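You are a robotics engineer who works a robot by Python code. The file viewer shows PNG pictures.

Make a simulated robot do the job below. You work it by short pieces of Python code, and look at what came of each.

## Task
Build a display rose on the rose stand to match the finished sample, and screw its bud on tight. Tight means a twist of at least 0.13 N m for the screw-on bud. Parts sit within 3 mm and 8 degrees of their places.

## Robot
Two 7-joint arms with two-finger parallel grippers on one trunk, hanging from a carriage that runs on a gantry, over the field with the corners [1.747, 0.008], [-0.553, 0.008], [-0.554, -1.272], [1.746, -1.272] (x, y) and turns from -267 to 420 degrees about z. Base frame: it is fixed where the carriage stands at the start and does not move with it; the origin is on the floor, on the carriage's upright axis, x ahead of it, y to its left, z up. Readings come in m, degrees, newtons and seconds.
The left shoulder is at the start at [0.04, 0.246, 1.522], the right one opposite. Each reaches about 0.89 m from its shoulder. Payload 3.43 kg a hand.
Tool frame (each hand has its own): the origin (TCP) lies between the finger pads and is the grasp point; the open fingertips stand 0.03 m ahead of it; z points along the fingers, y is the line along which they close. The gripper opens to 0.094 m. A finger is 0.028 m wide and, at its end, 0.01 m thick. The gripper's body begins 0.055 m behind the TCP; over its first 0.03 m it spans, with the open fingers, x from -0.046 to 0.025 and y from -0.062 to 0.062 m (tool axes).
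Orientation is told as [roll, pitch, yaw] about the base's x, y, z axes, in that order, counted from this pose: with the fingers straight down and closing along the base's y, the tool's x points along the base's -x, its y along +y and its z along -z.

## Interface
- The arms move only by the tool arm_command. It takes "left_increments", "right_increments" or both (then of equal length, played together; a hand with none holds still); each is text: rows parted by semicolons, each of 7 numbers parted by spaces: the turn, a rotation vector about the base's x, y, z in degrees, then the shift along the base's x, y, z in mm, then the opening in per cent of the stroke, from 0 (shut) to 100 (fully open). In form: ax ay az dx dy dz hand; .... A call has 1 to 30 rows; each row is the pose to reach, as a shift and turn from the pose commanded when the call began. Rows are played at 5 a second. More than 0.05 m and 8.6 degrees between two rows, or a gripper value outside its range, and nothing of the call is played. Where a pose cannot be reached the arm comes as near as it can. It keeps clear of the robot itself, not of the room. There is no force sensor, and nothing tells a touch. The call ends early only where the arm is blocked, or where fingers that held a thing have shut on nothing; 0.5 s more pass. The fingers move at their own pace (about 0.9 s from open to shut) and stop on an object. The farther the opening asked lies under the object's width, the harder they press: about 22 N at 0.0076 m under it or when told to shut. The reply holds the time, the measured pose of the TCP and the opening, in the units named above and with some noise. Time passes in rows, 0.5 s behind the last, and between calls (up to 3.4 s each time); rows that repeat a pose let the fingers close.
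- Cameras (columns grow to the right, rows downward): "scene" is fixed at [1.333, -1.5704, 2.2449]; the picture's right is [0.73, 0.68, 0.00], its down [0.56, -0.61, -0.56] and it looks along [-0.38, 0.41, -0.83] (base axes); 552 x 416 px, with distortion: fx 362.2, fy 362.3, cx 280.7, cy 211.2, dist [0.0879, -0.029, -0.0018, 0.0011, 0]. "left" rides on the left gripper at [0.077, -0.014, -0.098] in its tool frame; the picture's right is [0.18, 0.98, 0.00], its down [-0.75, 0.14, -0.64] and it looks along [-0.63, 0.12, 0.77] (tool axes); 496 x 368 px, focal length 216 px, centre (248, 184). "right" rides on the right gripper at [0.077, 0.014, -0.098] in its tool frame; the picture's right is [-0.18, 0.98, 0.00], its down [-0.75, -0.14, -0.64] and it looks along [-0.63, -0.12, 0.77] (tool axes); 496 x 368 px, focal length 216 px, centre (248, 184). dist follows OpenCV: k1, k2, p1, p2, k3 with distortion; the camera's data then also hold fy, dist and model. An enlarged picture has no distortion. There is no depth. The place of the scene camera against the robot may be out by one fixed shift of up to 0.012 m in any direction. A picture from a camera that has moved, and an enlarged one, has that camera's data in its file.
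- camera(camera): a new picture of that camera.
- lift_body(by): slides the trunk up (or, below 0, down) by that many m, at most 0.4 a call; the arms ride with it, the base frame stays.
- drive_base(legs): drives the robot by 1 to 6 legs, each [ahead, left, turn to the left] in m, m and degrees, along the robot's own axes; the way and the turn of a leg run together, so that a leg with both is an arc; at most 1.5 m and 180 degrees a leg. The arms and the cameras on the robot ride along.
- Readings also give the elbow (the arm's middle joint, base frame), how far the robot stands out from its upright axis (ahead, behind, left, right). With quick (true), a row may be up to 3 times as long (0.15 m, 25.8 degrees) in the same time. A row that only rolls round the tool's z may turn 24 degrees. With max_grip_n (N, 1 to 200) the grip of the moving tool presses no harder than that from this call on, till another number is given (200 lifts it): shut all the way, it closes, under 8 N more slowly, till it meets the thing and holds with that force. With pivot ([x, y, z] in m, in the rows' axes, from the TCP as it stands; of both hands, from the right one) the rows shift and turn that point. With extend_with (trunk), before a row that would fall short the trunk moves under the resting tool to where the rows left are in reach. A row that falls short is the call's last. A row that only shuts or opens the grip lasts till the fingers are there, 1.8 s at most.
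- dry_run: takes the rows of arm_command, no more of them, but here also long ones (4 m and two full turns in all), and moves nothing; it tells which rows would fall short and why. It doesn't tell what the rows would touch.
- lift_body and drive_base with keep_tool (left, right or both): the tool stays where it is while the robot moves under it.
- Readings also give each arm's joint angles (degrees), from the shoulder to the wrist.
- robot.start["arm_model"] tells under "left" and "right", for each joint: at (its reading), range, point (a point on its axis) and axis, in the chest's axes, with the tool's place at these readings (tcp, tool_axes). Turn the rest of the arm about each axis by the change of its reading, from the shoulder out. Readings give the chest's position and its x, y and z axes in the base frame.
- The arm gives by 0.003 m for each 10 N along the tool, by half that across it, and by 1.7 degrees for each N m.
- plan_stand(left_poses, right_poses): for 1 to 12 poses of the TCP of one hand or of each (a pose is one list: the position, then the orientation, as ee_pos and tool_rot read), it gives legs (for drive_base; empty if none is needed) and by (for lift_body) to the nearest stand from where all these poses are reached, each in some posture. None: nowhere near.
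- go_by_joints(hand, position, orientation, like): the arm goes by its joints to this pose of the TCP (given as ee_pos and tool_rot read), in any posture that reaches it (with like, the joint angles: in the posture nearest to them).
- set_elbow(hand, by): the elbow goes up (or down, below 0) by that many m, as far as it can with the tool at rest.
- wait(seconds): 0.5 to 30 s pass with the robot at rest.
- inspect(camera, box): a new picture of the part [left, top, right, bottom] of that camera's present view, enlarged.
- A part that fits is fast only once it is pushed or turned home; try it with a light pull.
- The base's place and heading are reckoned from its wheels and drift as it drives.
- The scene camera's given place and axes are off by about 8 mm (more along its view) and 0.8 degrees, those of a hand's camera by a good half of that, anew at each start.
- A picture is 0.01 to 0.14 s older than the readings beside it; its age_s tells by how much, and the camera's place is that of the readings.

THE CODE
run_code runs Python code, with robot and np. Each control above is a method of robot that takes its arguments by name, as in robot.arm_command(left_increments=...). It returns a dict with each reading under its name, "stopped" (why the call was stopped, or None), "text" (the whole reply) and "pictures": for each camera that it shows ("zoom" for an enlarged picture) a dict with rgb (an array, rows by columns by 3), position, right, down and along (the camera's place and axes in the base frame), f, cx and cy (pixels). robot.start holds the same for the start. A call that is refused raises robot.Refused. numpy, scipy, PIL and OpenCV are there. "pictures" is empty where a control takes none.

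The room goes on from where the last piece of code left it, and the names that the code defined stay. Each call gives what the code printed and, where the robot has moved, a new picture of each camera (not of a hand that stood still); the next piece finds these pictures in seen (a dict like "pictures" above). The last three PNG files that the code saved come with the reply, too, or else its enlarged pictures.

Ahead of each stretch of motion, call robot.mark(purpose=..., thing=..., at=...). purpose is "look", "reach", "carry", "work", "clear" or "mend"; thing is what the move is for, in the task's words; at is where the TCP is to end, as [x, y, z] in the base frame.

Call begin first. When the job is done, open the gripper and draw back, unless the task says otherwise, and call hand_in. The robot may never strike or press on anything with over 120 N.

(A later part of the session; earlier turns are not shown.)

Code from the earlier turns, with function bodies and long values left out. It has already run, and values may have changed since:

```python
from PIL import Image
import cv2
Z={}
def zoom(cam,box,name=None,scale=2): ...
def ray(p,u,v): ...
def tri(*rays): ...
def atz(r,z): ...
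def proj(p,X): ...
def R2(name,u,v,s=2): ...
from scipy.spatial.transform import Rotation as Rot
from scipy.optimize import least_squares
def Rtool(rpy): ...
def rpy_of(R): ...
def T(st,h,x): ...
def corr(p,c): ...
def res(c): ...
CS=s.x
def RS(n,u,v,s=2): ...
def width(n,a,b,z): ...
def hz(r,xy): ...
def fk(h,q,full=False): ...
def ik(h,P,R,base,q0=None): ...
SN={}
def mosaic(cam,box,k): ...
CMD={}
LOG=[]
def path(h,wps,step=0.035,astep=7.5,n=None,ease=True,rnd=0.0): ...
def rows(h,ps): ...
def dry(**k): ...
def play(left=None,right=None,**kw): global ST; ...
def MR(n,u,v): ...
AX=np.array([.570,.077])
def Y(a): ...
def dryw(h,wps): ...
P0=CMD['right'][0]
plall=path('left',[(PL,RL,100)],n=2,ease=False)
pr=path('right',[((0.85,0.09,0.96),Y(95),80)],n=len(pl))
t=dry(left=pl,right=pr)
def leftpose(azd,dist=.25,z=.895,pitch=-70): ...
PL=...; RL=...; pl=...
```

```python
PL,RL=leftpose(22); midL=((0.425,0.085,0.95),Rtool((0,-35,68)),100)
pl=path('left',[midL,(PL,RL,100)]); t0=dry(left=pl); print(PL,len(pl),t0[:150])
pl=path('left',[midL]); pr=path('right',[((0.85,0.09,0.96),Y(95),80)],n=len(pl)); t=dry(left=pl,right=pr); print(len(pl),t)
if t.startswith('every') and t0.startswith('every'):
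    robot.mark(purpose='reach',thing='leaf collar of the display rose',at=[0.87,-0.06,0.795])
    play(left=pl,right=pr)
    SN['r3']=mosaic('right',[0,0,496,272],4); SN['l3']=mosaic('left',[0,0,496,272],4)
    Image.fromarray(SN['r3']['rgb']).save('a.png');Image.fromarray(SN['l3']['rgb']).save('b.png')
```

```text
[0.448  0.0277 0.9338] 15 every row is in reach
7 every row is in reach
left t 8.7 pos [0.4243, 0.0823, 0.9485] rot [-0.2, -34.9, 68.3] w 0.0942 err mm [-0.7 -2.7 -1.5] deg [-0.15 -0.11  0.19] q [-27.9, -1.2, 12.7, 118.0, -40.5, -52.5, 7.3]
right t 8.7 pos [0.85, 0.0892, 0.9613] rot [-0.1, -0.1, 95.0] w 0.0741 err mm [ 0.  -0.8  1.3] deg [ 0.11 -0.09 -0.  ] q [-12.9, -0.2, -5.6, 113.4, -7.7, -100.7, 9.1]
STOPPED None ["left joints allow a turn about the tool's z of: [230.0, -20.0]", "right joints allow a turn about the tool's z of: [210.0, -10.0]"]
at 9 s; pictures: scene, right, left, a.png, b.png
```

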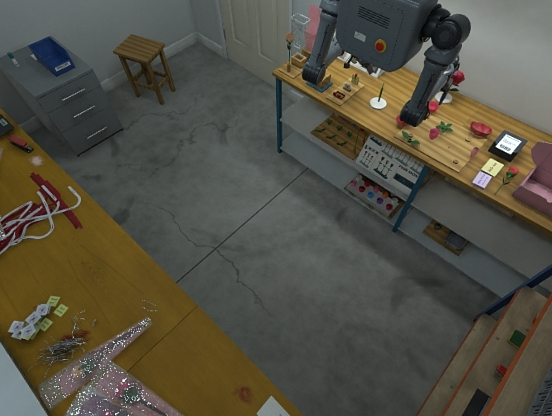

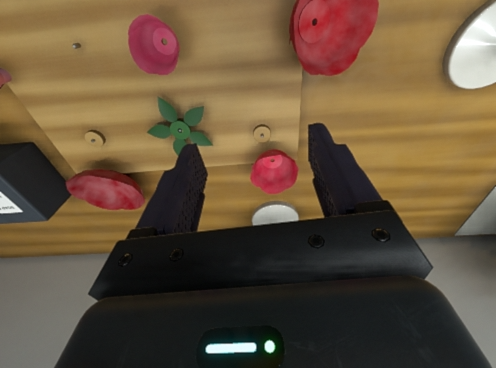

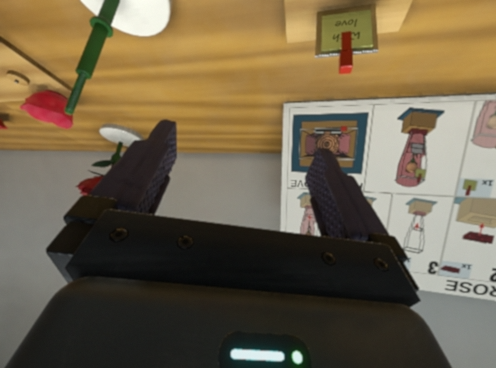

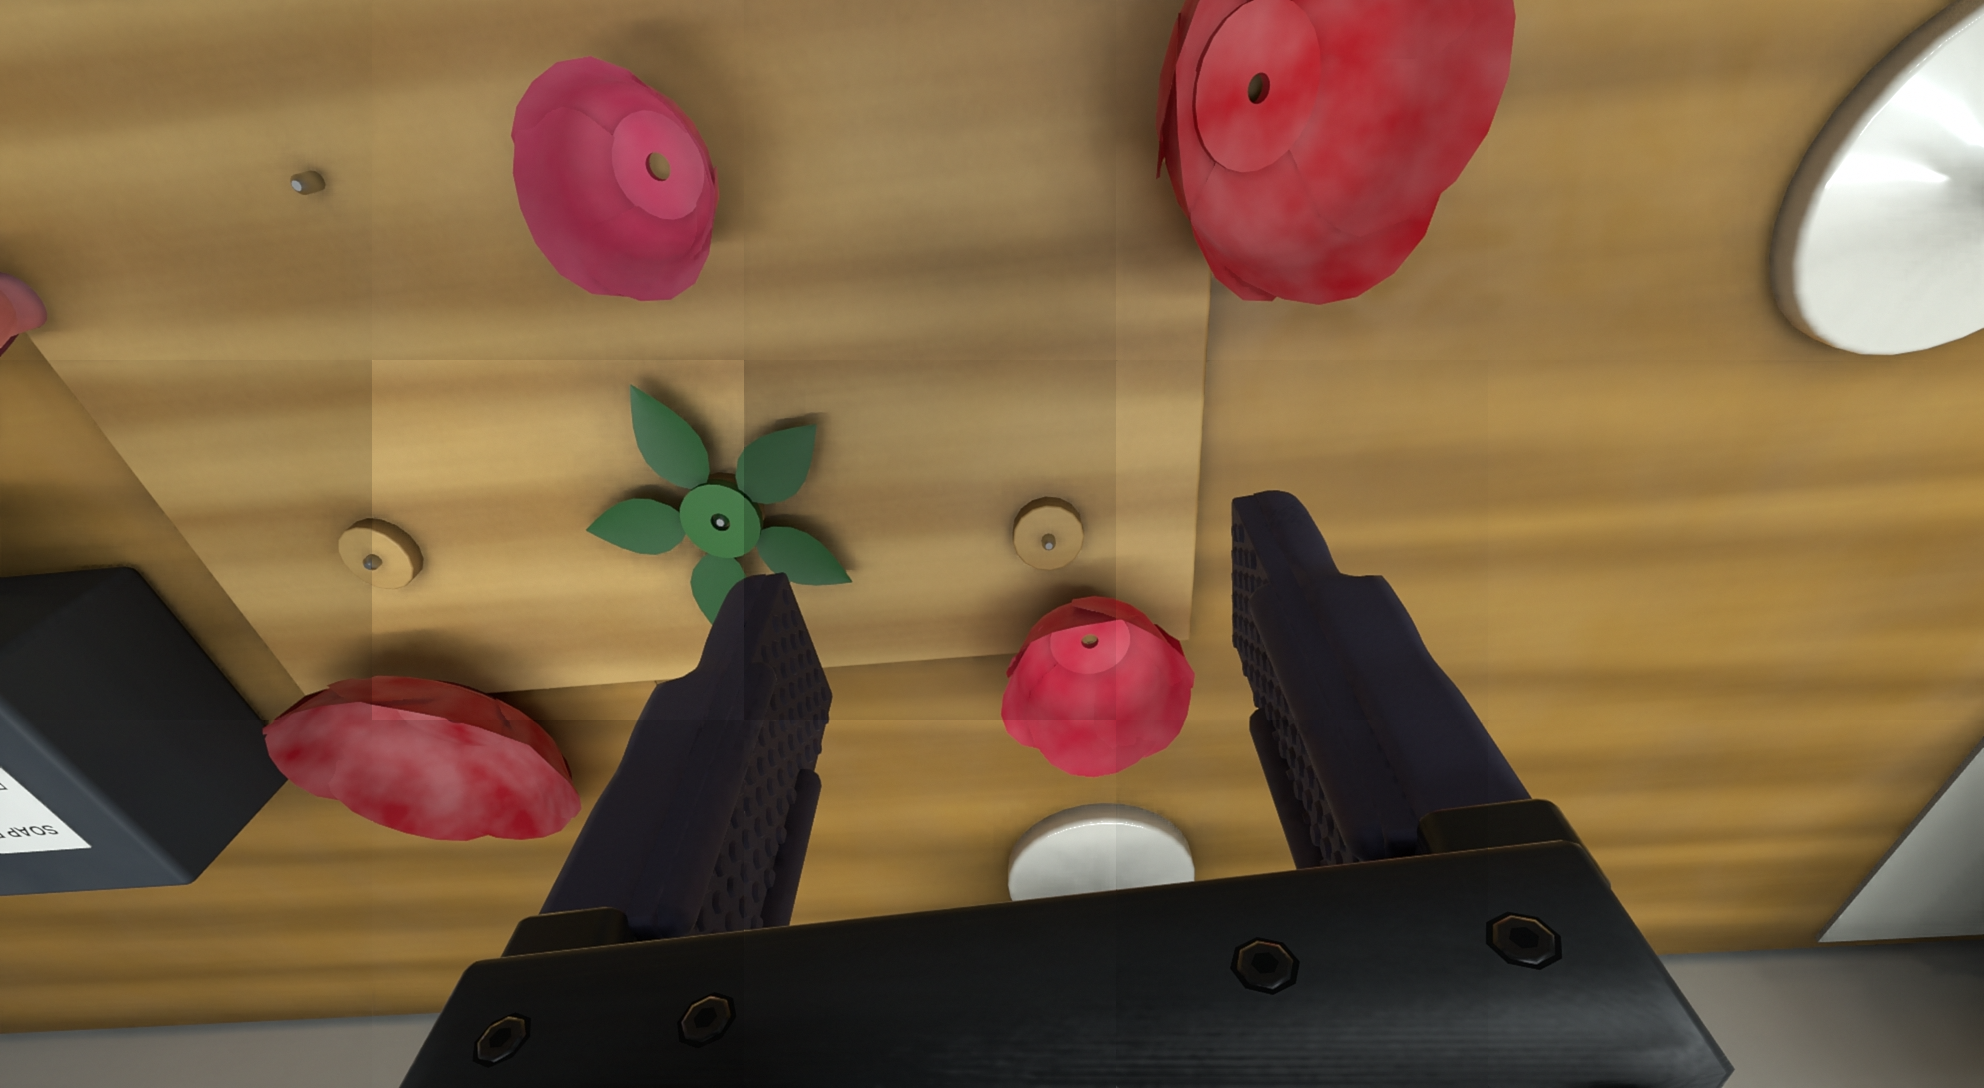

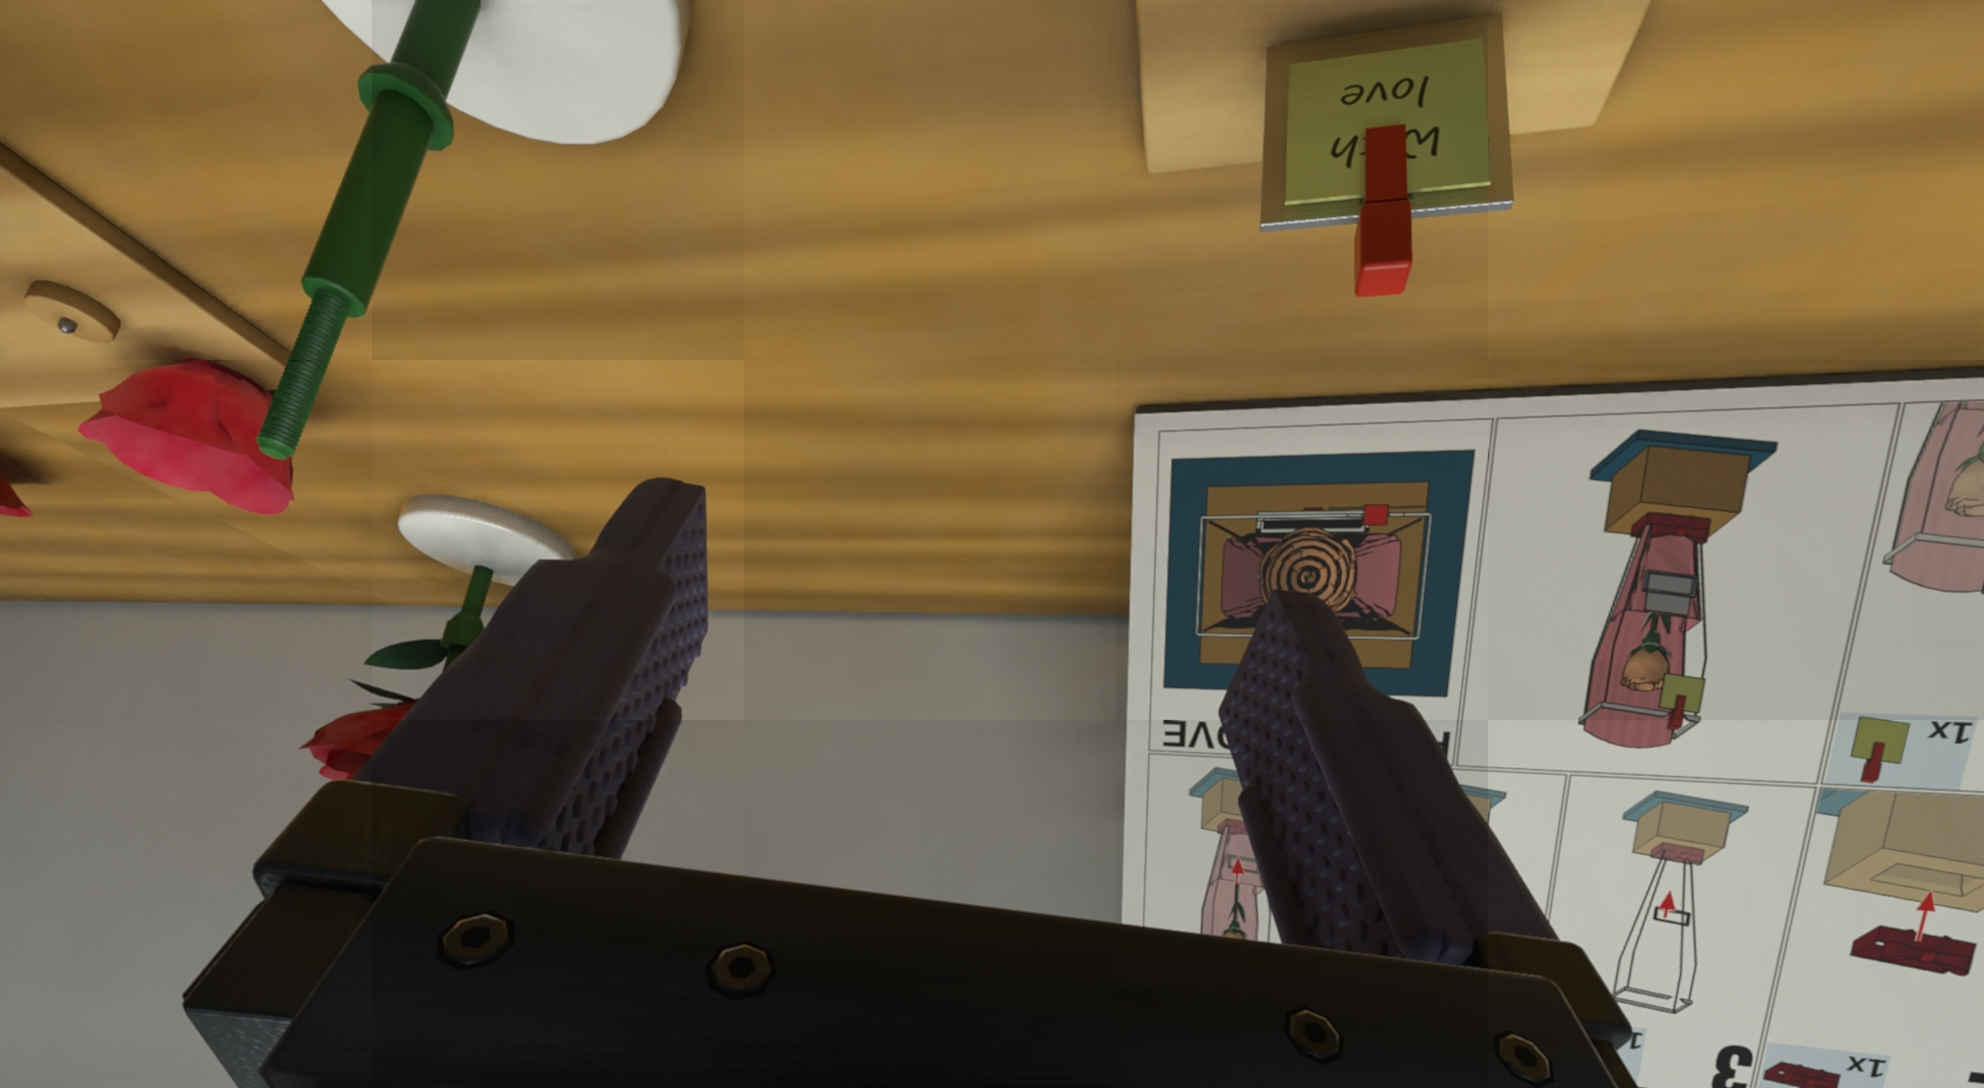

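```python
p=zoom('left',[50,68,115,118],'thread',2)
pl=path('left',[(PL,RL,100)]); pr=path('right',[((0.868,-0.061,0.865),Y(171),45)]); n=max(len(pl),len(pr))
pl=path('left',[(PL,RL,100)],n=n); t=dry(left=pl,right=pr); print(n,t)
if t.startswith('every'):
    play(left=pl,right=pr)
    SN['r4']=mosaic('right',[0,0,496,272],4); SN['l4']=mosaic('left',[0,0,496,272],4)
    Image.fromarray(SN['r4']['rgb']).save('a.png');Image.fromarray(SN['l4']['rgb']).save('b.png')
```

```text
12 every row is in reach
left t 11.6 pos [0.4483, 0.0272, 0.9345] rot [-0.2, -70.0, 22.3] w 0.0942 err mm [ 0.3 -0.5  0.7] deg [-0.06 -0.03  0.11] q [-21.9, 25.5, 5.9, 90.4, -69.2, 11.7, -8.9]
right t 11.6 pos [0.8674, -0.0611, 0.8641] rot [0.1, 0.1, 170.9] w 0.0442 err mm [-0.6 -0.1 -0.9] deg [-0.11 -0.08 -0.1 ] q [-33.2, 14.6, -7.9, 113.7, -34.1, -76.3, -31.7]
STOPPED None ["left joints allow a turn about the tool's z of: [190.0, -180.0]", "right joints allow a turn about the tool's z of: [180.0, -220.0]"]
at 12 s; pictures: scene, right, left, thread.png, a.png, b.png
```

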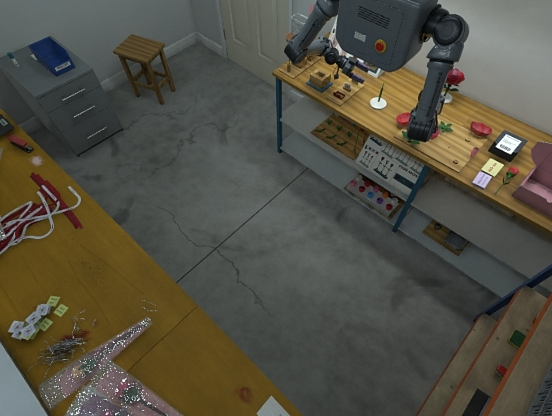

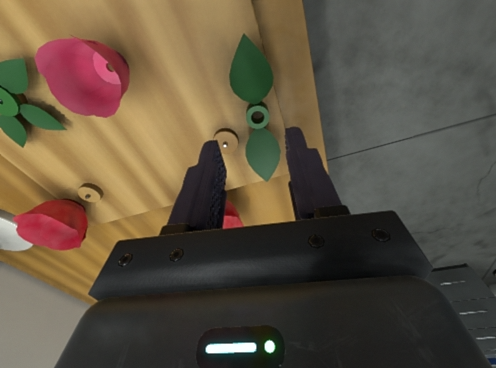

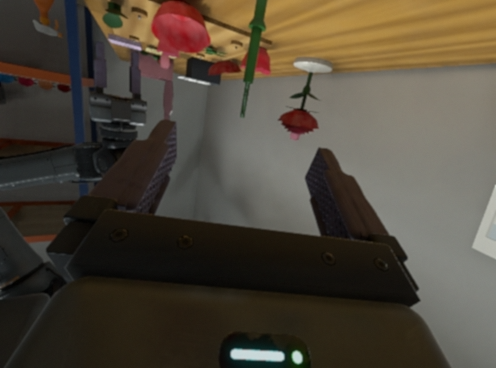

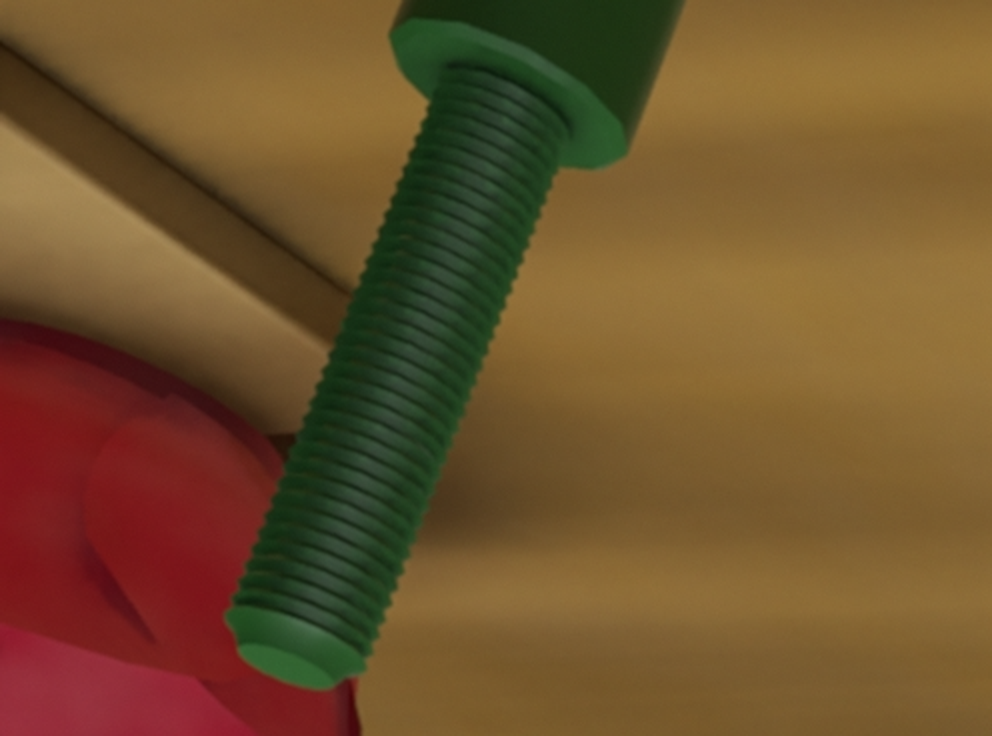

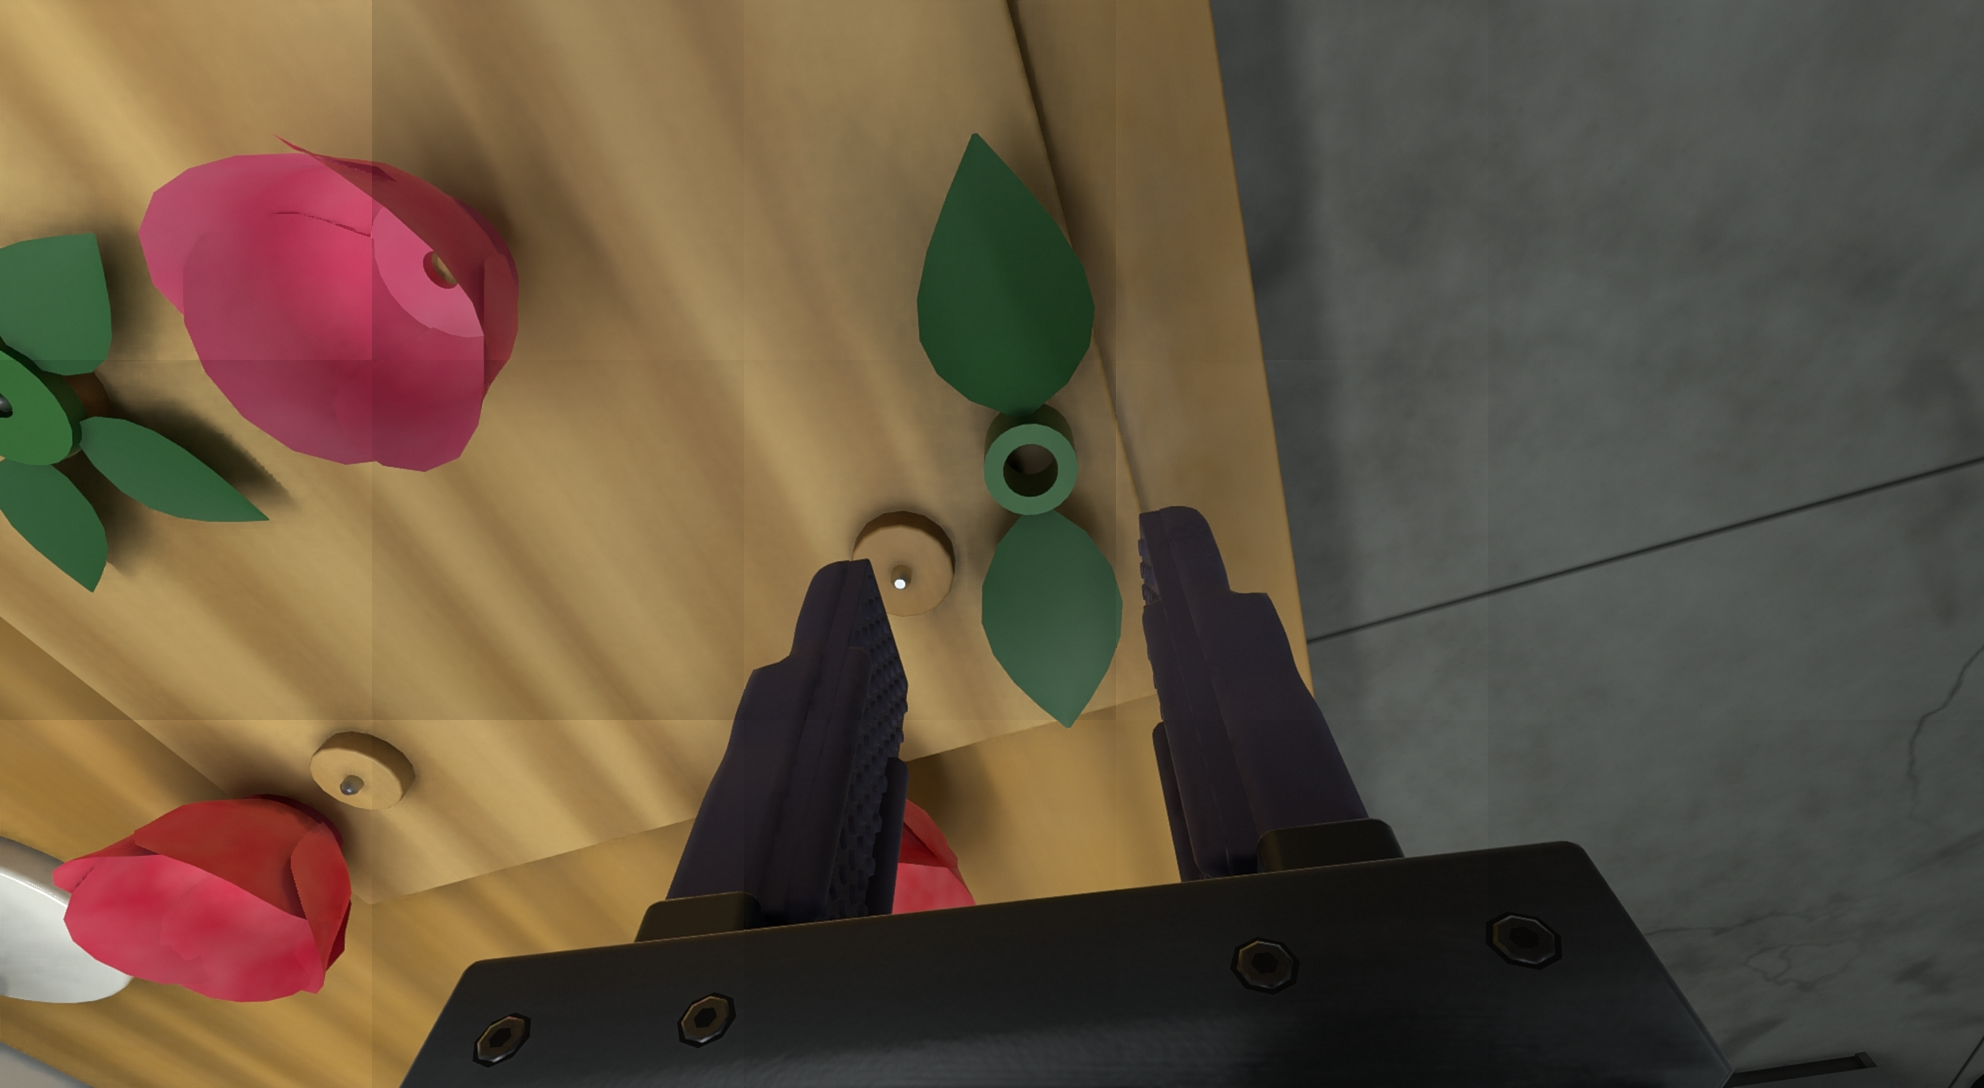

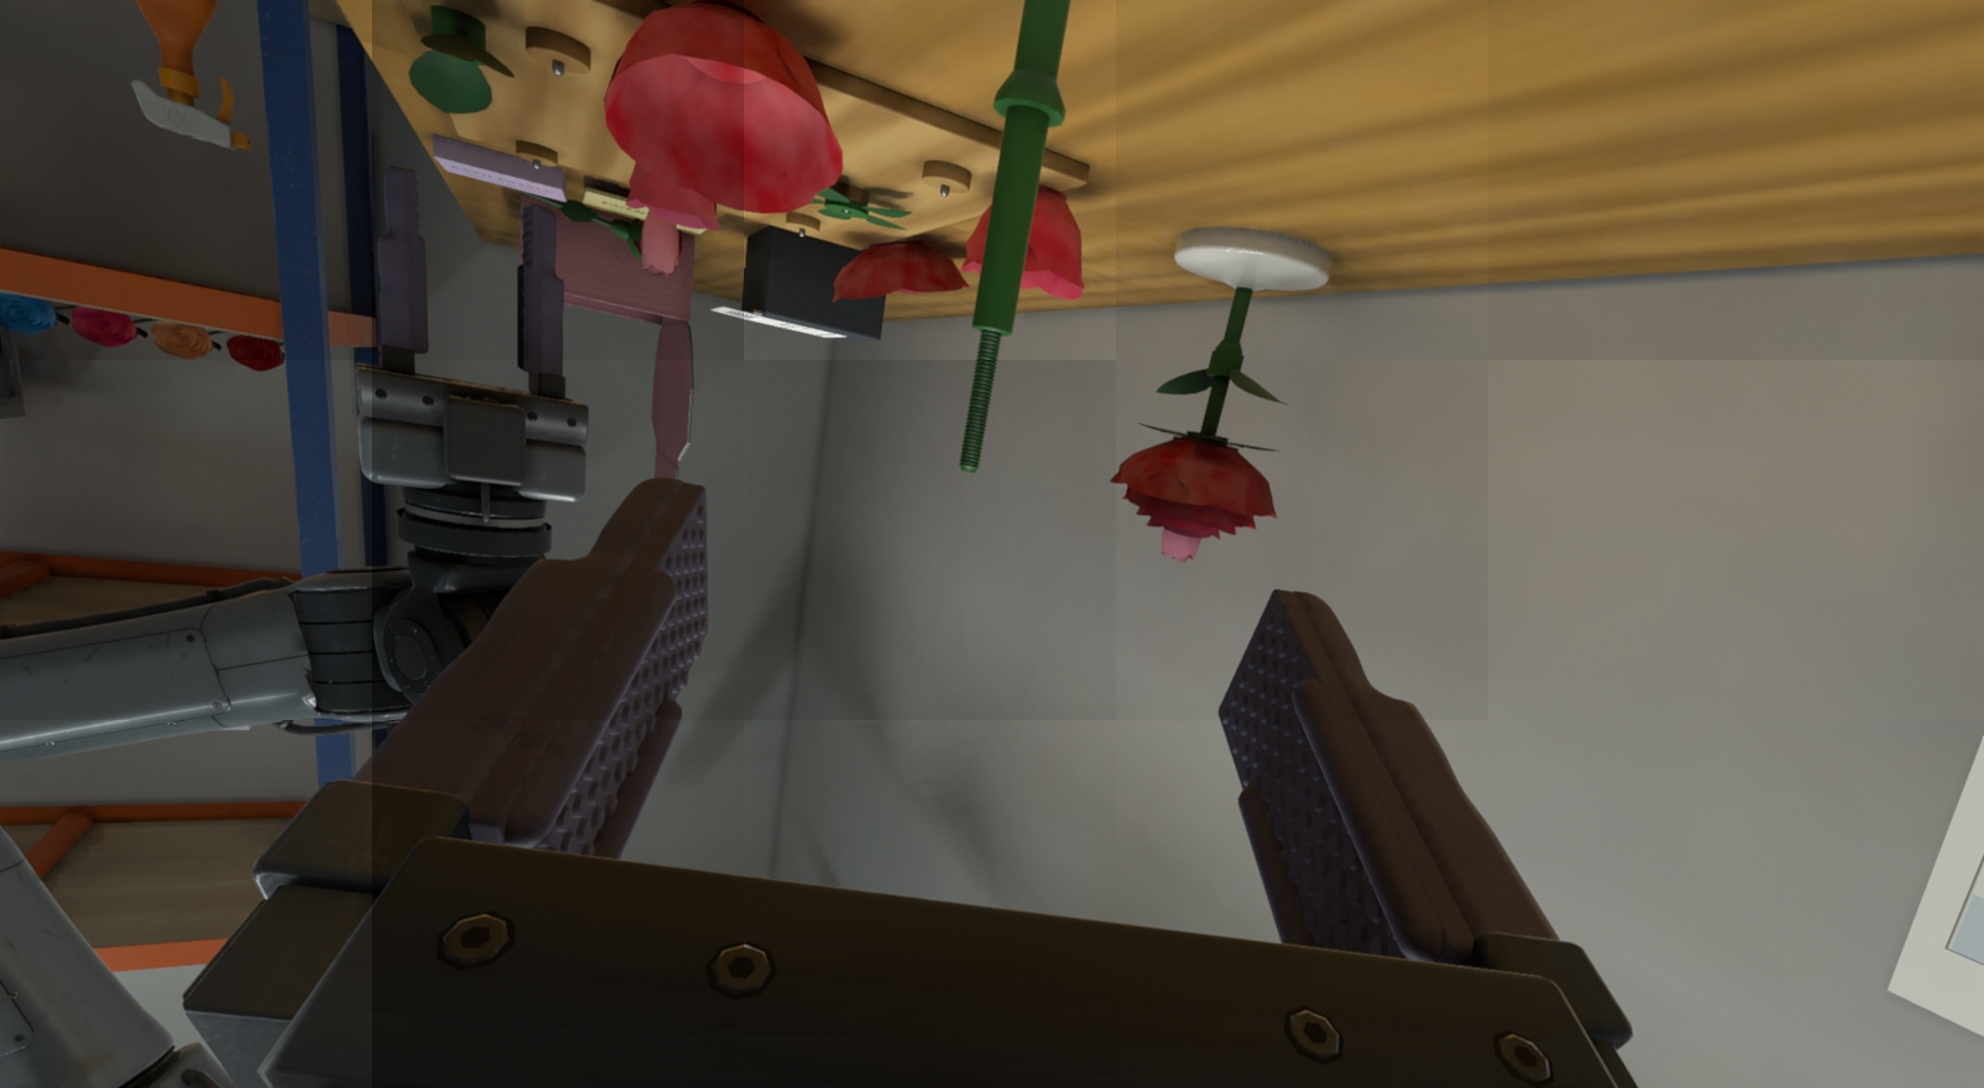

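```python
for n in('sa','sb','sc','ss','b','f0r','f0l'):
    p=dict(Z[n]); p['f']*=2;p['cx']*=2;p['cy']*=2; p['rgb']=cv2.resize(p['rgb'],None,fx=2,fy=2,interpolation=cv2.INTER_CUBIC); p['cam']='scene'; SN['S'+n]=p
OB={'pinA':dict(r0=(1310,771),r4=(900,583),l4=(558,73),Ssa=(395,534)),
'pinB':dict(r0=(1643,717),r3=(1049,545),r4=(348,789),l3=(65,328),l4=(944,194),Ssa=(693,196)),
'pinC':dict(r3=(720,522),Ssa=(1000,409)),
'pinD':dict(r3=(369,564),l4=(802,235),Ssb=(505,392)),
'pinE':dict(r3=(296,185),Ssb=(247,504),Ssa=(1081,773)),
'pinF':dict(l4=(536,167),Ssb=(347,695)),
'c1':dict(r0=(1203,688),Ssa=(86,570)),
'c2':dict(r0=(1770,612),r1=(1036,34),r2=(1044,37),r3=(1190,639),r4=(372,904),l4=(1088,180),Ssa=(621,60)),
'leaf':dict(r0=(1246,801),r4=(1030.5,470),Ssa=(376,630)),
'lt-':dict(r0=(1272,739),r4=(1069,727),l4=(514,76),Ssa=(223,474)),
'lt+':dict(r4=(975,133),Ssa=(559,725)),
's1':dict(r3=(631,385),Ssb=(298,297),r4=(93,234)),'s2':dict(r3=(816,425),r4=(269,519),Ssb=(157,321),Ssa=(962,530)),
's3':dict(r3=(852,581),r4=(93,591),Ssb=(53,226),Ssa=(824,405)),'s4':dict(r1=(512,50),r2=(409,58),Ssb=(128,149),Ssa=(923,302)),'s5':dict(r3=(586,530),Ssb=(279,191)),
'h3':dict(r1=(922,34),r2=(905,38),r3=(1090,641)),'h1':dict(r1=(266,233),r2=(134,273)),'h4':dict(r3=(657,167),r4=(441,269)),
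'tip':dict(r0=(1863,291),l3=(274,452),l4=(968.5,471.5),Ssc=(519,175)),
'sh':dict(r0=(1774,261),l3=(333,298),l4=(992,329),Ssc=(490,287)),
'col':dict(r0=(1680,229),l3=(405,109),l4=(1028,110),Ssc=(451,437)),
'post':dict(r1=(1827,496),r2=(1945,565),r3=(1819,941),Sb=(860,655)),
'lab':dict(r3=(91,847),Ssb=(1000,346),l4=(846,337)),
'slt-':dict(r1=(1156,505),r2=(1184,595),l4=(1287,403),Sss=(305,355)),
'slt+':dict(l3=(364,662),l4=(1157,390),Sss=(678,550)),
'ssep':dict(r1=(936,430),r2=(921,520),l3=(349,680),l4=(1139,424),Sss=(478,484))}
FO=[('r0',1,1,(1296,488)),('r0',-1,1,(1291,632)),('r0',1,-1,(731,582)),('r0',-1,-1,(783,703)),('r3',1,1,(1232,498)),('r3',-1,1,(1233,645)),('r3',1,-1,(783,573)),('r3',-1,-1,(832,695)),('r4',1,1,(1140,514)),('r4',1,-1,(868,560)),('r4',-1,-1,(908,685)),
('l4',1,-1,(706,487)),('l4',-1,-1,(708,630)),('l4',1,1,(1276,590)),('l4',-1,1,(1219,712))]
XO=[('Sf0r','r0',1,1,(563,435)),('Sf0r','r0',-1,1,(657,485)),('Sf0l','l0',1,1,(567,410)),('Sf0l','l0',-1,1,(652,449))]
def axes(p): return np.array([p['right'],p['down'],p['along']]).T
NOM={}
for h in('left','right'):
    vs=[p for p in SN.values() if p['cam']==h]
    NOM[h]=(np.mean([Rtool(p['rot']).T@(p['position']-p['pos']) for p in vs],0),Rot.from_matrix([Rtool(p['rot']).T@axes(p) for p in vs]).mean().as_matrix())
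    print(h,[ (1000*Rtool(p['rot']).T@(p['position']-p['pos'])).round(1) for p in vs])
def rv(v): return cv2.Rodrigues(np.array(v,float))[0]
PAR={}
def toolpose(n,V):
    p=SN[n]; d=V.get('n'+n,np.zeros(6)); P=p['pos']+d[3:]; R=rv(d[:3])@p.setdefault('Rt',Rtool(p['rot']))
    if n in('r0','l0'):
        b=V['drift']; Rz=rv([0,0,b[2]]); c=np.array([.55,0,0]); P=c+Rz@(P-c)+[b[0],b[1],0]; R=Rz@R
    return P,R
def camfrom(p,P,R,V=None):
    V=V or PAR; m=V[p['cam']]; q=dict(p); A=R@rv(m[:3])@NOM[p['cam']][1]
    q['position']=P+R@(NOM[p['cam']][0]+m[3:]); q['right'],q['down'],q['along']=A.T; return q
def view(n,V=None):
    V=V or PAR; p=SN[n]
    if p['cam']=='scene': return corr(p,V['scene'])
    return camfrom(p,*toolpose(p.get('as',n),V),V)
def BA(show=True):
    hv=sorted({SN[n].get('as',n) for o in OB.values() for n in o if SN[n]['cam']!='scene'})
    d=np.radians(1)
    sig={'scene':[.6*d]*3+[.01]*3,'left':[.35*d]*3+[.003]*3,'right':[.35*d]*3+[.003]*3,'drift':[.01,.01,.5*d],'fing':[.001,.0007,.0007]}
    for n in hv: sig['n'+n]=[.08*d]*3+[.0006]*3
    V0={k:PAR.get(k,CS if k=='scene' else np.zeros(len(s))) for k,s in sig.items()}
    for k,o in OB.items(): V0['p'+k]=tri(*[ray(view(n,V0),*uv) for n,uv in o.items()])[0]
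    keys=list(V0); ix=np.cumsum([0]+[len(V0[k]) for k in keys])
    un=lambda x:{k:x[ix[i]:ix[i+1]] for i,k in enumerate(keys)}
    def f(x,rep=False):
        V=un(x); C={n:view(n,V) for n in {n for o in OB.values() for n in o}|{o[0] for o in XO}}; r=[];lab=[]
        for k,o in OB.items():
            for n,uv in o.items(): r.append((proj(C[n],V['p'+k])-uv)/(2 if n[0]=='S' else 1.2)); lab.append((k,n))
        fp=lambda n,sx,sy:np.array([sx*(.014+V['fing'][0]),sy*(SN[n]['w']/2+V['fing'][1]),.03+V['fing'][2]])
        for n,sx,sy,uv in FO: r.append((proj(camfrom(SN[n],np.zeros(3),np.eye(3),V),fp(n,sx,sy))-uv)/(2 if sx>0 else np.array([2,4]))); lab.append(('f',n,sx,sy))
        for c,n,sx,sy,uv in XO:
            P,R=toolpose(n,V); r.append((proj(C[c],P+R@fp(n,sx,sy))-uv)/5); lab.append(('x',c))
        if rep: print([(l,e.round(1)) for l,e in zip(lab,r) if np.linalg.norm(e)>1.7],'rms',np.sqrt(np.mean(np.square(r))))
        return np.concatenate(r+[V[k]/s for k,s in sig.items()])
    s=least_squares(f,np.concatenate([V0[k] for k in keys]),loss='soft_l1',f_scale=2,x_scale=1e-3)
    PAR.update(un(s.x)); f(s.x,True); sd=un(np.sqrt(np.diag(np.linalg.pinv(s.jac.T@s.jac))))
    for k in keys:
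        if show is True or k in show: print(k,(PAR[k]*1000).round(1),'+-',(sd[k]*1000).round(1))
BA()
```

```text
left [array([ 77.9, -13.6, -96.7]), array([ 77.3, -14.2, -97.6]), array([ 77.8, -11.5, -97.9]), array([ 74.7, -13.9, -99.5]), array([ 77.7, -14.4, -98.1])]
right [array([ 77.3,  14.5, -98.1]), array([ 75.8,  14.5, -97.2]), array([ 77.1,  16.2, -99.2]), array([ 77.3,  13.6, -97. ]), array([ 77.3,  14.4, -98.6])]
[(('pinA', 'l4'), array([1.4, 1.1])), (('pinB', 'r4'), array([0.3, 1.7])), (('pinB', 'Ssa'), array([0.7, 2.1])), (('lt-', 'l4'), array([-27.1,  -4.4])), (('lt-', 'Ssa'), array([ 2.7, -1.3])), (('s1', 'Ssb'), array([-71.3,  12.5])), (('s2', 'r3'), array([-0.9, 19.5])), (('s2', 'r4'), array([  0.3, -95.9])), (('s2', 'Ssb'), array([-39. ,  -1.7])), (('s2', 'Ssa'), array([-50.7,  -1.7])), (('s3', 'r4'), array([ 1.6, -1.1])), (('s3', 'Ssb'), array([ 37. , -36.3])), (('s3', 'Ssa'), array([ 50., -48.])), (('s4', 'r1'), array([ 3.6, -0.6])), (('s4', 'Ssb'), array([71.5, -0.3])), (('s4', 'Ssa'), array([95.9,  0.2])), (('s5', 'Ssb'), array([-15.3,   1.1])), (('col', 'r0'), array([-1.9, -0.6])), (('slt-', 'l4'), array([1.3, 1.3])), (('slt+', 'Sss'), array([-0.2,  1.7])), (('ssep', 'l4'), array([-2.2, -1. ]))] rms 13.663713375096622
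scene [-11.1  -1.3   6.5  -1.6  10.4 -19.2] +- [2.2 1.8 1.8 4.4 3.7 5.5]
left [ 1.7 -2.6 -5.2  3.  -0.7 -3.3] +- [1.9 2.4 2.  0.6 0.4 0.7]
right [11.4 -7.4 -1.2  4.4 -2.2 -4.4] +- [1.6 2.  1.7 0.6 0.3 0.8]
drift [ 1.  -1.3  7. ] +- [1.  1.1 2.3]
fing [-0.1  1.2 -0.3] +- [0.2 0.2 0.6]
nl3 [ 1.  -0.8  1.8  0.5  0.9  1. ] +- [1.4 1.3 1.4 0.6 0.6 0.6]
nl4 [ 0.8  1.5 -1.3 -0.3 -1.  -1. ] +- [1.4 1.5 1.3 0.6 0.6 0.6]
nr0 [-1.4 -0.5  1.6 -0.5 -0.4 -0.2] +- [1.5 1.3 1.6 0.6 0.6 0.5]
nr1 [ 0.7  0.5 -0.4  0.4  0.2 -0.7] +- [1.3 1.2 1.  0.5 0.5 0.6]
nr2 [-0.2  1.  -0.4 -1.3 -0.1  0.4] +- [1.3 1.3 1.  0.5 0.4 0.5]
nr3 [-0.2 -1.5  0.2  0.1 -0.1 -0.1] +- [1.3 1.4 1.  0.4 0.4 0.5]
nr4 [-1.  -0.2 -0.9  0.3  0.1  0.4] +- [1.4 1.4 1.3 0.5 0.5 0.5]
ppinA [852.2 -27.2 781.6] +- [0.6 0.6 1. ]
ppinB [842.4 157.6 781.6] +- [0.5 0.6 1. ]
ppinC [956.9 136.8 784.6] +- [0.7 0.9 1.5]
ppinD [1091.7  142.   783.4] +- [0.9 0.9 1.4]
ppinE [1047.2   27.2  779.5] +- [0.7 0.7 1.3]
ppinF [1122.8  -37.9  782.5] +- [1.1 1.1 1.6]
pc1 [788.5 -87.6 768.6] +- [0.8 0.9 1.2]
pc2 [787.4 212.4 768.4] +- [0.5 0.6 0.9]
pleaf [869.8 -66.1 783.9] +- [0.6 0.6 1.1]
plt- [808.  -55.4 798.5] +- [0.8 0.6 1. ]
plt+ [932.3 -76.8 797.5] +- [0.6 0.6 1.4]
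ps1 [973.1  89.6 779.2] +- [0.6 0.8 1.3]
ps2 [934.4 138.7 719.7] +- [0.7 1.5 2. ]
ps3 [916.8 167.5 777.7] +- [0.6 1.2 1.4]
ps4 [962.3 186.5 796.1] +- [0.7 0.6 1.1]
ps5 [977.8 113.4 833.1] +- [1.  1.  1.7]
ph3 [827.6 205.7 774.5] +- [0.6 0.6 1.4]
ph1 [1102.5  222.8  774. ] +- [5.9 0.9 7. ]
ph4 [945.6  33.4 774.6] +- [0.5 0.7 1.3]
ptip [570.   72.9 905.7] +- [0.7 0.6 0.7]
psh [570.3  73.1 869.1] +- [0.7 0.6 0.7]
pcol [570.4  73.2 818.9] +- [0.7 0.6 0.7]
ppost [424.4 454.1 762.5] +- [1.9 1.8 2. ]
plab [1224.2  224.2  838.2] +- [1.2 1.1 1.5]
pslt- [762.3 360.9 849.6] +- [0.6 0.8 1.1]
pslt+ [889.2 355.1 849.1] +- [0.9 1.  1.3]
pssep [838.4 309.  874.3] +- [0.6 0.7 1.1]
at 12 s; pictures: none, as the robot has not moved
```

```python
OB['s1']=dict(r3=(631,385),r4=(93,234),Ssb=(157,321),Ssa=(962,530)); OB['s2']=dict(r3=(816,425),r4=(269,519),Ssb=(53,226),Ssa=(824,405))
OB['s3']=dict(r3=(852,581),r4=(93,591),Ssb=(128,149),Ssa=(923,302)); OB['s4']=dict(r1=(512,50),r2=(409,58),Ssb=(279,191)); OB['s5']=dict(r3=(586,530),Ssb=(298,297))
OB['lt+']['l4']=OB['lt-'].pop('l4')
NOM={}
for h,sg in(('left',-1),('right',1)):
    c=np.array([.0768,sg*.0144,-.098]); al=np.array([-.6312,-sg*.1183,.7665]); al/=np.linalg.norm(al); ri=np.array([-sg*.1843,.9829,0]); ri-=al*(ri@al); ri/=np.linalg.norm(ri)
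    NOM[h]=(c,np.array([ri,np.cross(al,ri),al]).T)
def picpose(p):
    R=Rot.from_matrix(axes(p)@NOM[p['cam']][1].T).as_matrix(); return p['position']-R@NOM[p['cam']][0],R
for n in 'r0 r1 r2 r3 r4 l0 l1 l2 l3 l4'.split():
    P,R=picpose(SN[n]); print(n,P,rpy_of(R).round(2),SN[n]['pos'],SN[n]['rot'])
print(LOG[0][0]['right'][0],CMD['right'][0],LOG[0][0]['left'][0],CMD['left'][0])
```

```text
r0 [ 0.5468 -0.1604  1.0677] [-0.03  0.03  0.02] [ 0.5473 -0.1606  1.0676] [ 0.   0.  -0.1]
r1 [0.8083 0.2834 1.0665] [ 0.02  0.08 90.95] [0.8082 0.2826 1.0674] [ 0.   0.  91.1]
r2 [0.8088 0.2834 0.998 ] [-0.03  0.02 91.02] [0.8104 0.2838 0.9968] [ 0.   0.  91.1]
r3 [0.8507 0.0885 0.96  ] [ 0.08  0.04 94.86] [0.85   0.0892 0.9613] [-0.1 -0.1 95. ]
r4 [ 0.8681 -0.061   0.8646] [  0.13   0.21 170.75] [ 0.8674 -0.0611  0.8641] [  0.1   0.1 170.9]
l0 [0.4447 0.2311 1.031 ] [ 0.  0. -0.] [0.4458 0.2303 1.0323] [0. 0. 0.]
l1 [0.4176 0.1744 1.0314] [ 0.06 -0.03 90.95] [0.4179 0.1748 1.0317] [ 0.  0. 91.]
l2 [0.417  0.1751 0.962 ] [ 0.05 -0.04 90.91] [0.4198 0.1761 0.962 ] [ 0.  0. 91.]
l3 [0.4241 0.0833 0.951 ] [ -0.1  -34.93  68.24] [0.4243 0.0823 0.9485] [ -0.2 -34.9  68.3]
l4 [0.448  0.0269 0.9337] [ -0.77 -70.01  22.68] [0.4483 0.0272 0.9345] [ -0.2 -70.   22.3]
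[0.85 0.09 0.96] [ 0.868 -0.061  0.865] [0.425 0.085 0.95 ] [0.448  0.0277 0.9338]
at 12 s; pictures: none, as the robot has not moved
```

```python
def fixpose(p):
    if p['cam']!='scene' and 'rd' not in p:
        p['rd']=p['pos']; P,R=picpose(p); p['pos']=.8*P+.2*p['rd']; p['Rt']=Rot.from_matrix([R,R,Rtool(p['rot'])]).mean().as_matrix()
    return p
for p in SN.values(): fixpose(p)
def snap(n,cam,box=[0,0,496,272],k=4,save=None):
    SN[n]=fixpose(mosaic(cam,box,k))
    if save: Image.fromarray(SN[n]['rgb']).save(save+'.png')
BA()
```

```text
[(('lt+', 'r4'), array([-1.9,  0.3])), (('lt+', 'Ssa'), array([-7.5, 14.9])), (('lt+', 'l4'), array([-54. ,   2.7])), (('col', 'r0'), array([-2.5, -0.5])), (('slt-', 'l4'), array([2.2, 1.5])), (('ssep', 'l4'), array([-1.8, -0.9]))] rms 3.8252236954803793
scene [-15.4   0.5   4.2  -1.8  11.5 -11.2] +- [2.  1.7 1.8 4.4 3.5 4.9]
left [ 1.8  2.1 -6.5  2.1  0.2 -2.7] +- [1.7 2.3 1.8 0.6 0.4 0.7]
right [12.4 -5.5 -1.4  3.9 -2.  -3.4] +- [1.5 1.8 1.6 0.5 0.3 0.8]
drift [0.8 0.2 1.4] +- [1.  1.1 2.2]
fing [-0.2  0.9 -0.3] +- [0.2 0.2 0.6]
nl3 [ 0.4 -0.1  0.5  0.4 -0.1 -0.2] +- [1.3 1.2 1.2 0.6 0.5 0.5]
nl4 [-0.1  0.6 -0.4 -0.4 -0.1 -0.1] +- [1.3 1.3 1.2 0.6 0.5 0.5]
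nr0 [-0.8 -0.4  0.7 -0.2 -0.3 -0.1] +- [1.4 1.3 1.4 0.6 0.6 0.5]
nr1 [-0.3  0.   0.5  0.4 -0.2  0.3] +- [1.2 1.1 1.  0.5 0.5 0.5]
nr2 [-0.3  0.3 -0.3 -0.2 -0.1 -0. ] +- [1.3 1.1 1.  0.4 0.4 0.4]
nr3 [ 0.4 -0.5 -0.5 -0.2  0.2  0.1] +- [1.3 1.2 1.  0.4 0.4 0.5]
nr4 [-0.5  0.1 -0.2 -0.   0.2 -0.3] +- [1.3 1.4 1.2 0.5 0.5 0.5]
ppinA [852.1 -27.1 781.1] +- [0.6 0.6 0.9]
ppinB [842.3 157.5 780.6] +- [0.5 0.5 0.9]
ppinC [957.1 136.9 782.4] +- [0.6 0.9 1.4]
ppinD [1091.9  141.9  781.2] +- [0.9 0.8 1.3]
ppinE [1047.3   27.2  777.3] +- [0.7 0.7 1.2]
ppinF [1123.   -38.3  781.5] +- [1.  1.  1.4]
pc1 [787.6 -87.4 767.3] +- [0.8 0.8 1.2]
pc2 [787.7 212.6 767.1] +- [0.5 0.5 0.9]
pleaf [869.3 -65.7 782.2] +- [0.6 0.6 1.1]
plt- [806.8 -55.2 795.8] +- [0.7 0.6 1. ]
plt+ [930.9 -75.1 781.7] +- [0.6 0.6 1.4]
ps1 [972.8  89.6 778.4] +- [0.5 0.7 1.1]
ps2 [916.5 107.8 778.5] +- [0.5 0.8 1.1]
ps3 [916.4 166.6 778.5] +- [0.5 1.  1.2]
ps4 [972.8 186.2 777.9] +- [0.7 0.6 1.2]
ps5 [1007.7  137.2  778.7] +- [0.8 0.9 1.5]
ph3 [828.2 205.9 772.5] +- [0.5 0.6 1.3]
ph1 [1102.6  223.3  774.7] +- [5.2 0.9 6. ]
ph4 [945.3  33.4 774.4] +- [0.5 0.6 1.2]
ptip [569.6  73.3 905.8] +- [0.7 0.5 0.6]
psh [569.9  73.4 869.3] +- [0.7 0.5 0.6]
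pcol [569.9  73.2 819.2] +- [0.7 0.5 0.6]
ppost [425.3 453.7 761.2] +- [1.9 1.8 2. ]
plab [1225.2  224.6  835.2] +- [1.1 1.1 1.4]
pslt- [762.5 361.8 847.5] +- [0.6 0.9 1.1]
pslt+ [889.9 355.8 846.7] +- [0.8 1.  1.2]
pssep [838.9 309.9 872.3] +- [0.5 0.7 1.1]
at 12 s; pictures: none, as the robot has not moved
```

```python
OB['lt+'].pop('l4'); BA(['pleaf','plt+','plt-','ptip','right'])
L=PAR['pleaf']; d=PAR['plt-']-PAR['plt+']; yl=np.degrees(np.arctan2(d[1],d[0])); print(yl)
def hold(ps,g,n=1,h='right'):
    last=ps[-1] if ps else CMD[h]
    return list(ps)+[(last[0],last[1],g)]*n
G=np.array([L[0],L[1],0.803])
pr=path('right',[((L[0],L[1],0.835),Y(yl),34),(G,Y(yl),34)],step=0.02); pr=hold(hold(pr,34),0)
robot.mark(purpose='reach',thing='leaf collar of the display rose',at=list(G))
play(right=pr,max_grip_n=12)
snap('r5','right',[130,40,378,224],4,'a'); print(SN['r5']['pos'],rpy_of(SN['r5']['Rt']))
```

```text
[(('col', 'r0'), array([-2.2, -0.5])), (('slt-', 'l4'), array([2.1, 1.2])), (('ssep', 'l4'), array([-1.8, -1. ]))] rms 0.518968234706916
right [12.3 -5.  -1.2  3.7 -2.  -3.2] +- [1.5 1.8 1.6 0.5 0.3 0.8]
pleaf [869.2 -66.  782.3] +- [0.6 0.6 1. ]
plt- [806.7 -55.5 795.9] +- [0.7 0.6 1. ]
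plt+ [931.8 -76.8 796. ] +- [0.6 0.6 1.2]
ptip [569.6  73.4 905.5] +- [0.6 0.5 0.6]
170.3524467039402
right t 14.4 pos [0.8684, -0.0648, 0.8027] rot [0.0, 0.0, 170.4] w 0.0175 err mm [-0.8  1.2 -0.3] deg [0.   0.   0.05] q [-28.0, 21.8, -18.6, 102.0, -23.6, -66.4, -30.7]
STOPPED None ["right joints allow a turn about the tool's z of: [120.0, -240.0]"]
[ 0.8697 -0.0641  0.8026] [ -0.0593   0.0713 170.3988]
at 14 s; pictures: scene, right, a.png
```

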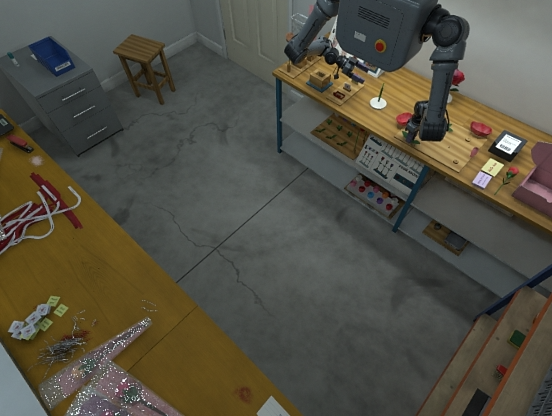

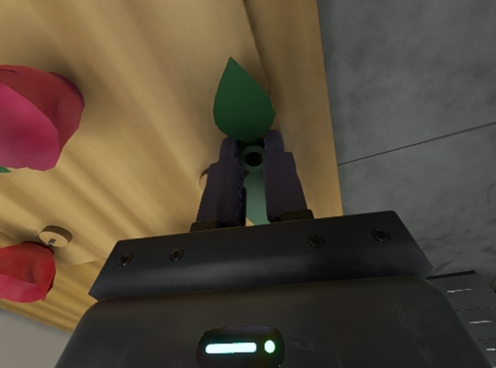

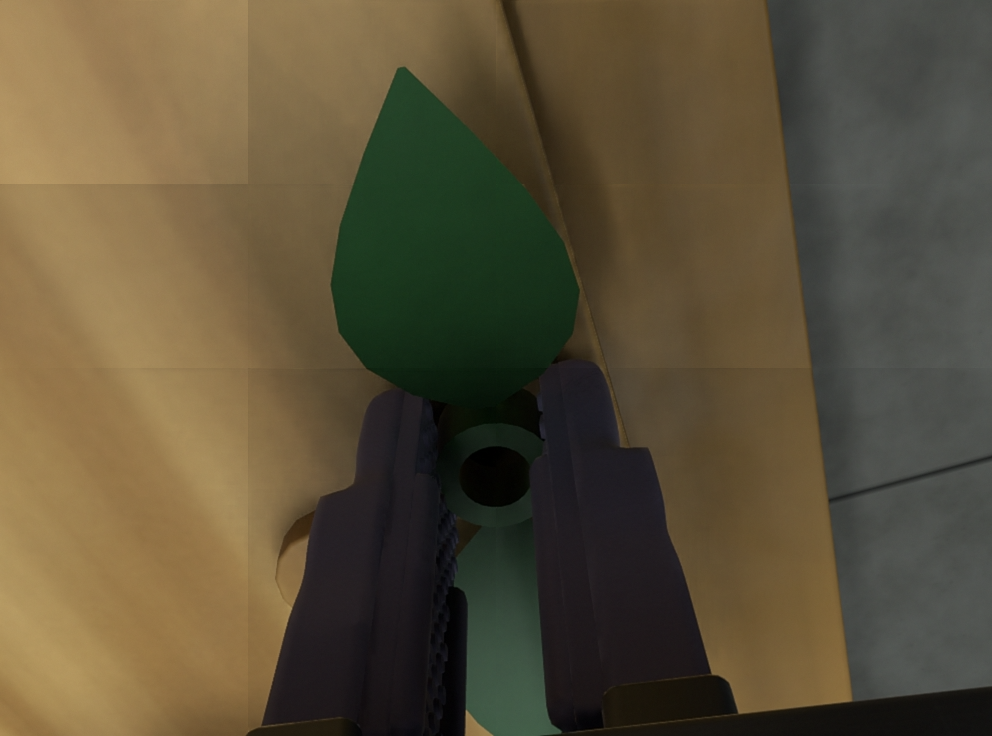

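```python
TIP=PAR['ptip'].copy(); AX=np.mean([PAR[k][:2] for k in('ptip','psh','pcol')],0)
def tcam(n): return camfrom(SN[n],np.zeros(3),np.eye(3))
print('hole in tool',atz(ray(tcam('r5'),495,476),0.8026-0.7823))
pr=path('right',[((0.865,-0.064,0.87),Y(171),0),((0.66,0.035,0.965),Y(178.5),0),((AX[0],AX[1],0.965),Y(178.5),0),((AX[0],AX[1],0.948),Y(178.5),0)],rnd=0.8,step=0.033)
t=dry(right=pr); print(len(pr),t)
if t.startswith('every'):
    robot.mark(purpose='carry',thing='leaf collar onto the rose stand',at=[AX[0],AX[1],0.856])
    play(right=pr)
    snap('r6','right',save='a'); print(SN['r6']['pos'],rpy_of(SN['r6']['Rt']))
    snap('l6','left',[165,70,330,192],6,'b')
```

```text
hole in tool [ 0.0002 -0.      0.0203]
14 every row is in reach
right t 17.7 pos [0.5685, 0.0732, 0.9483] rot [0.0, -0.1, 178.3] w 0.0174 err mm [-1.2 -0.3  0.3] deg [ 0.   0.1 -0.2] q [5.2, -9.2, -39.4, 87.1, -28.0, -98.0, -19.3]
STOPPED None ["right joints allow a turn about the tool's z of: [190.0, -10.0]"]
[0.5686 0.0729 0.9476] [  0.0225  -0.0225 178.3187]
at 18 s; pictures: scene, right, a.png, b.png
```

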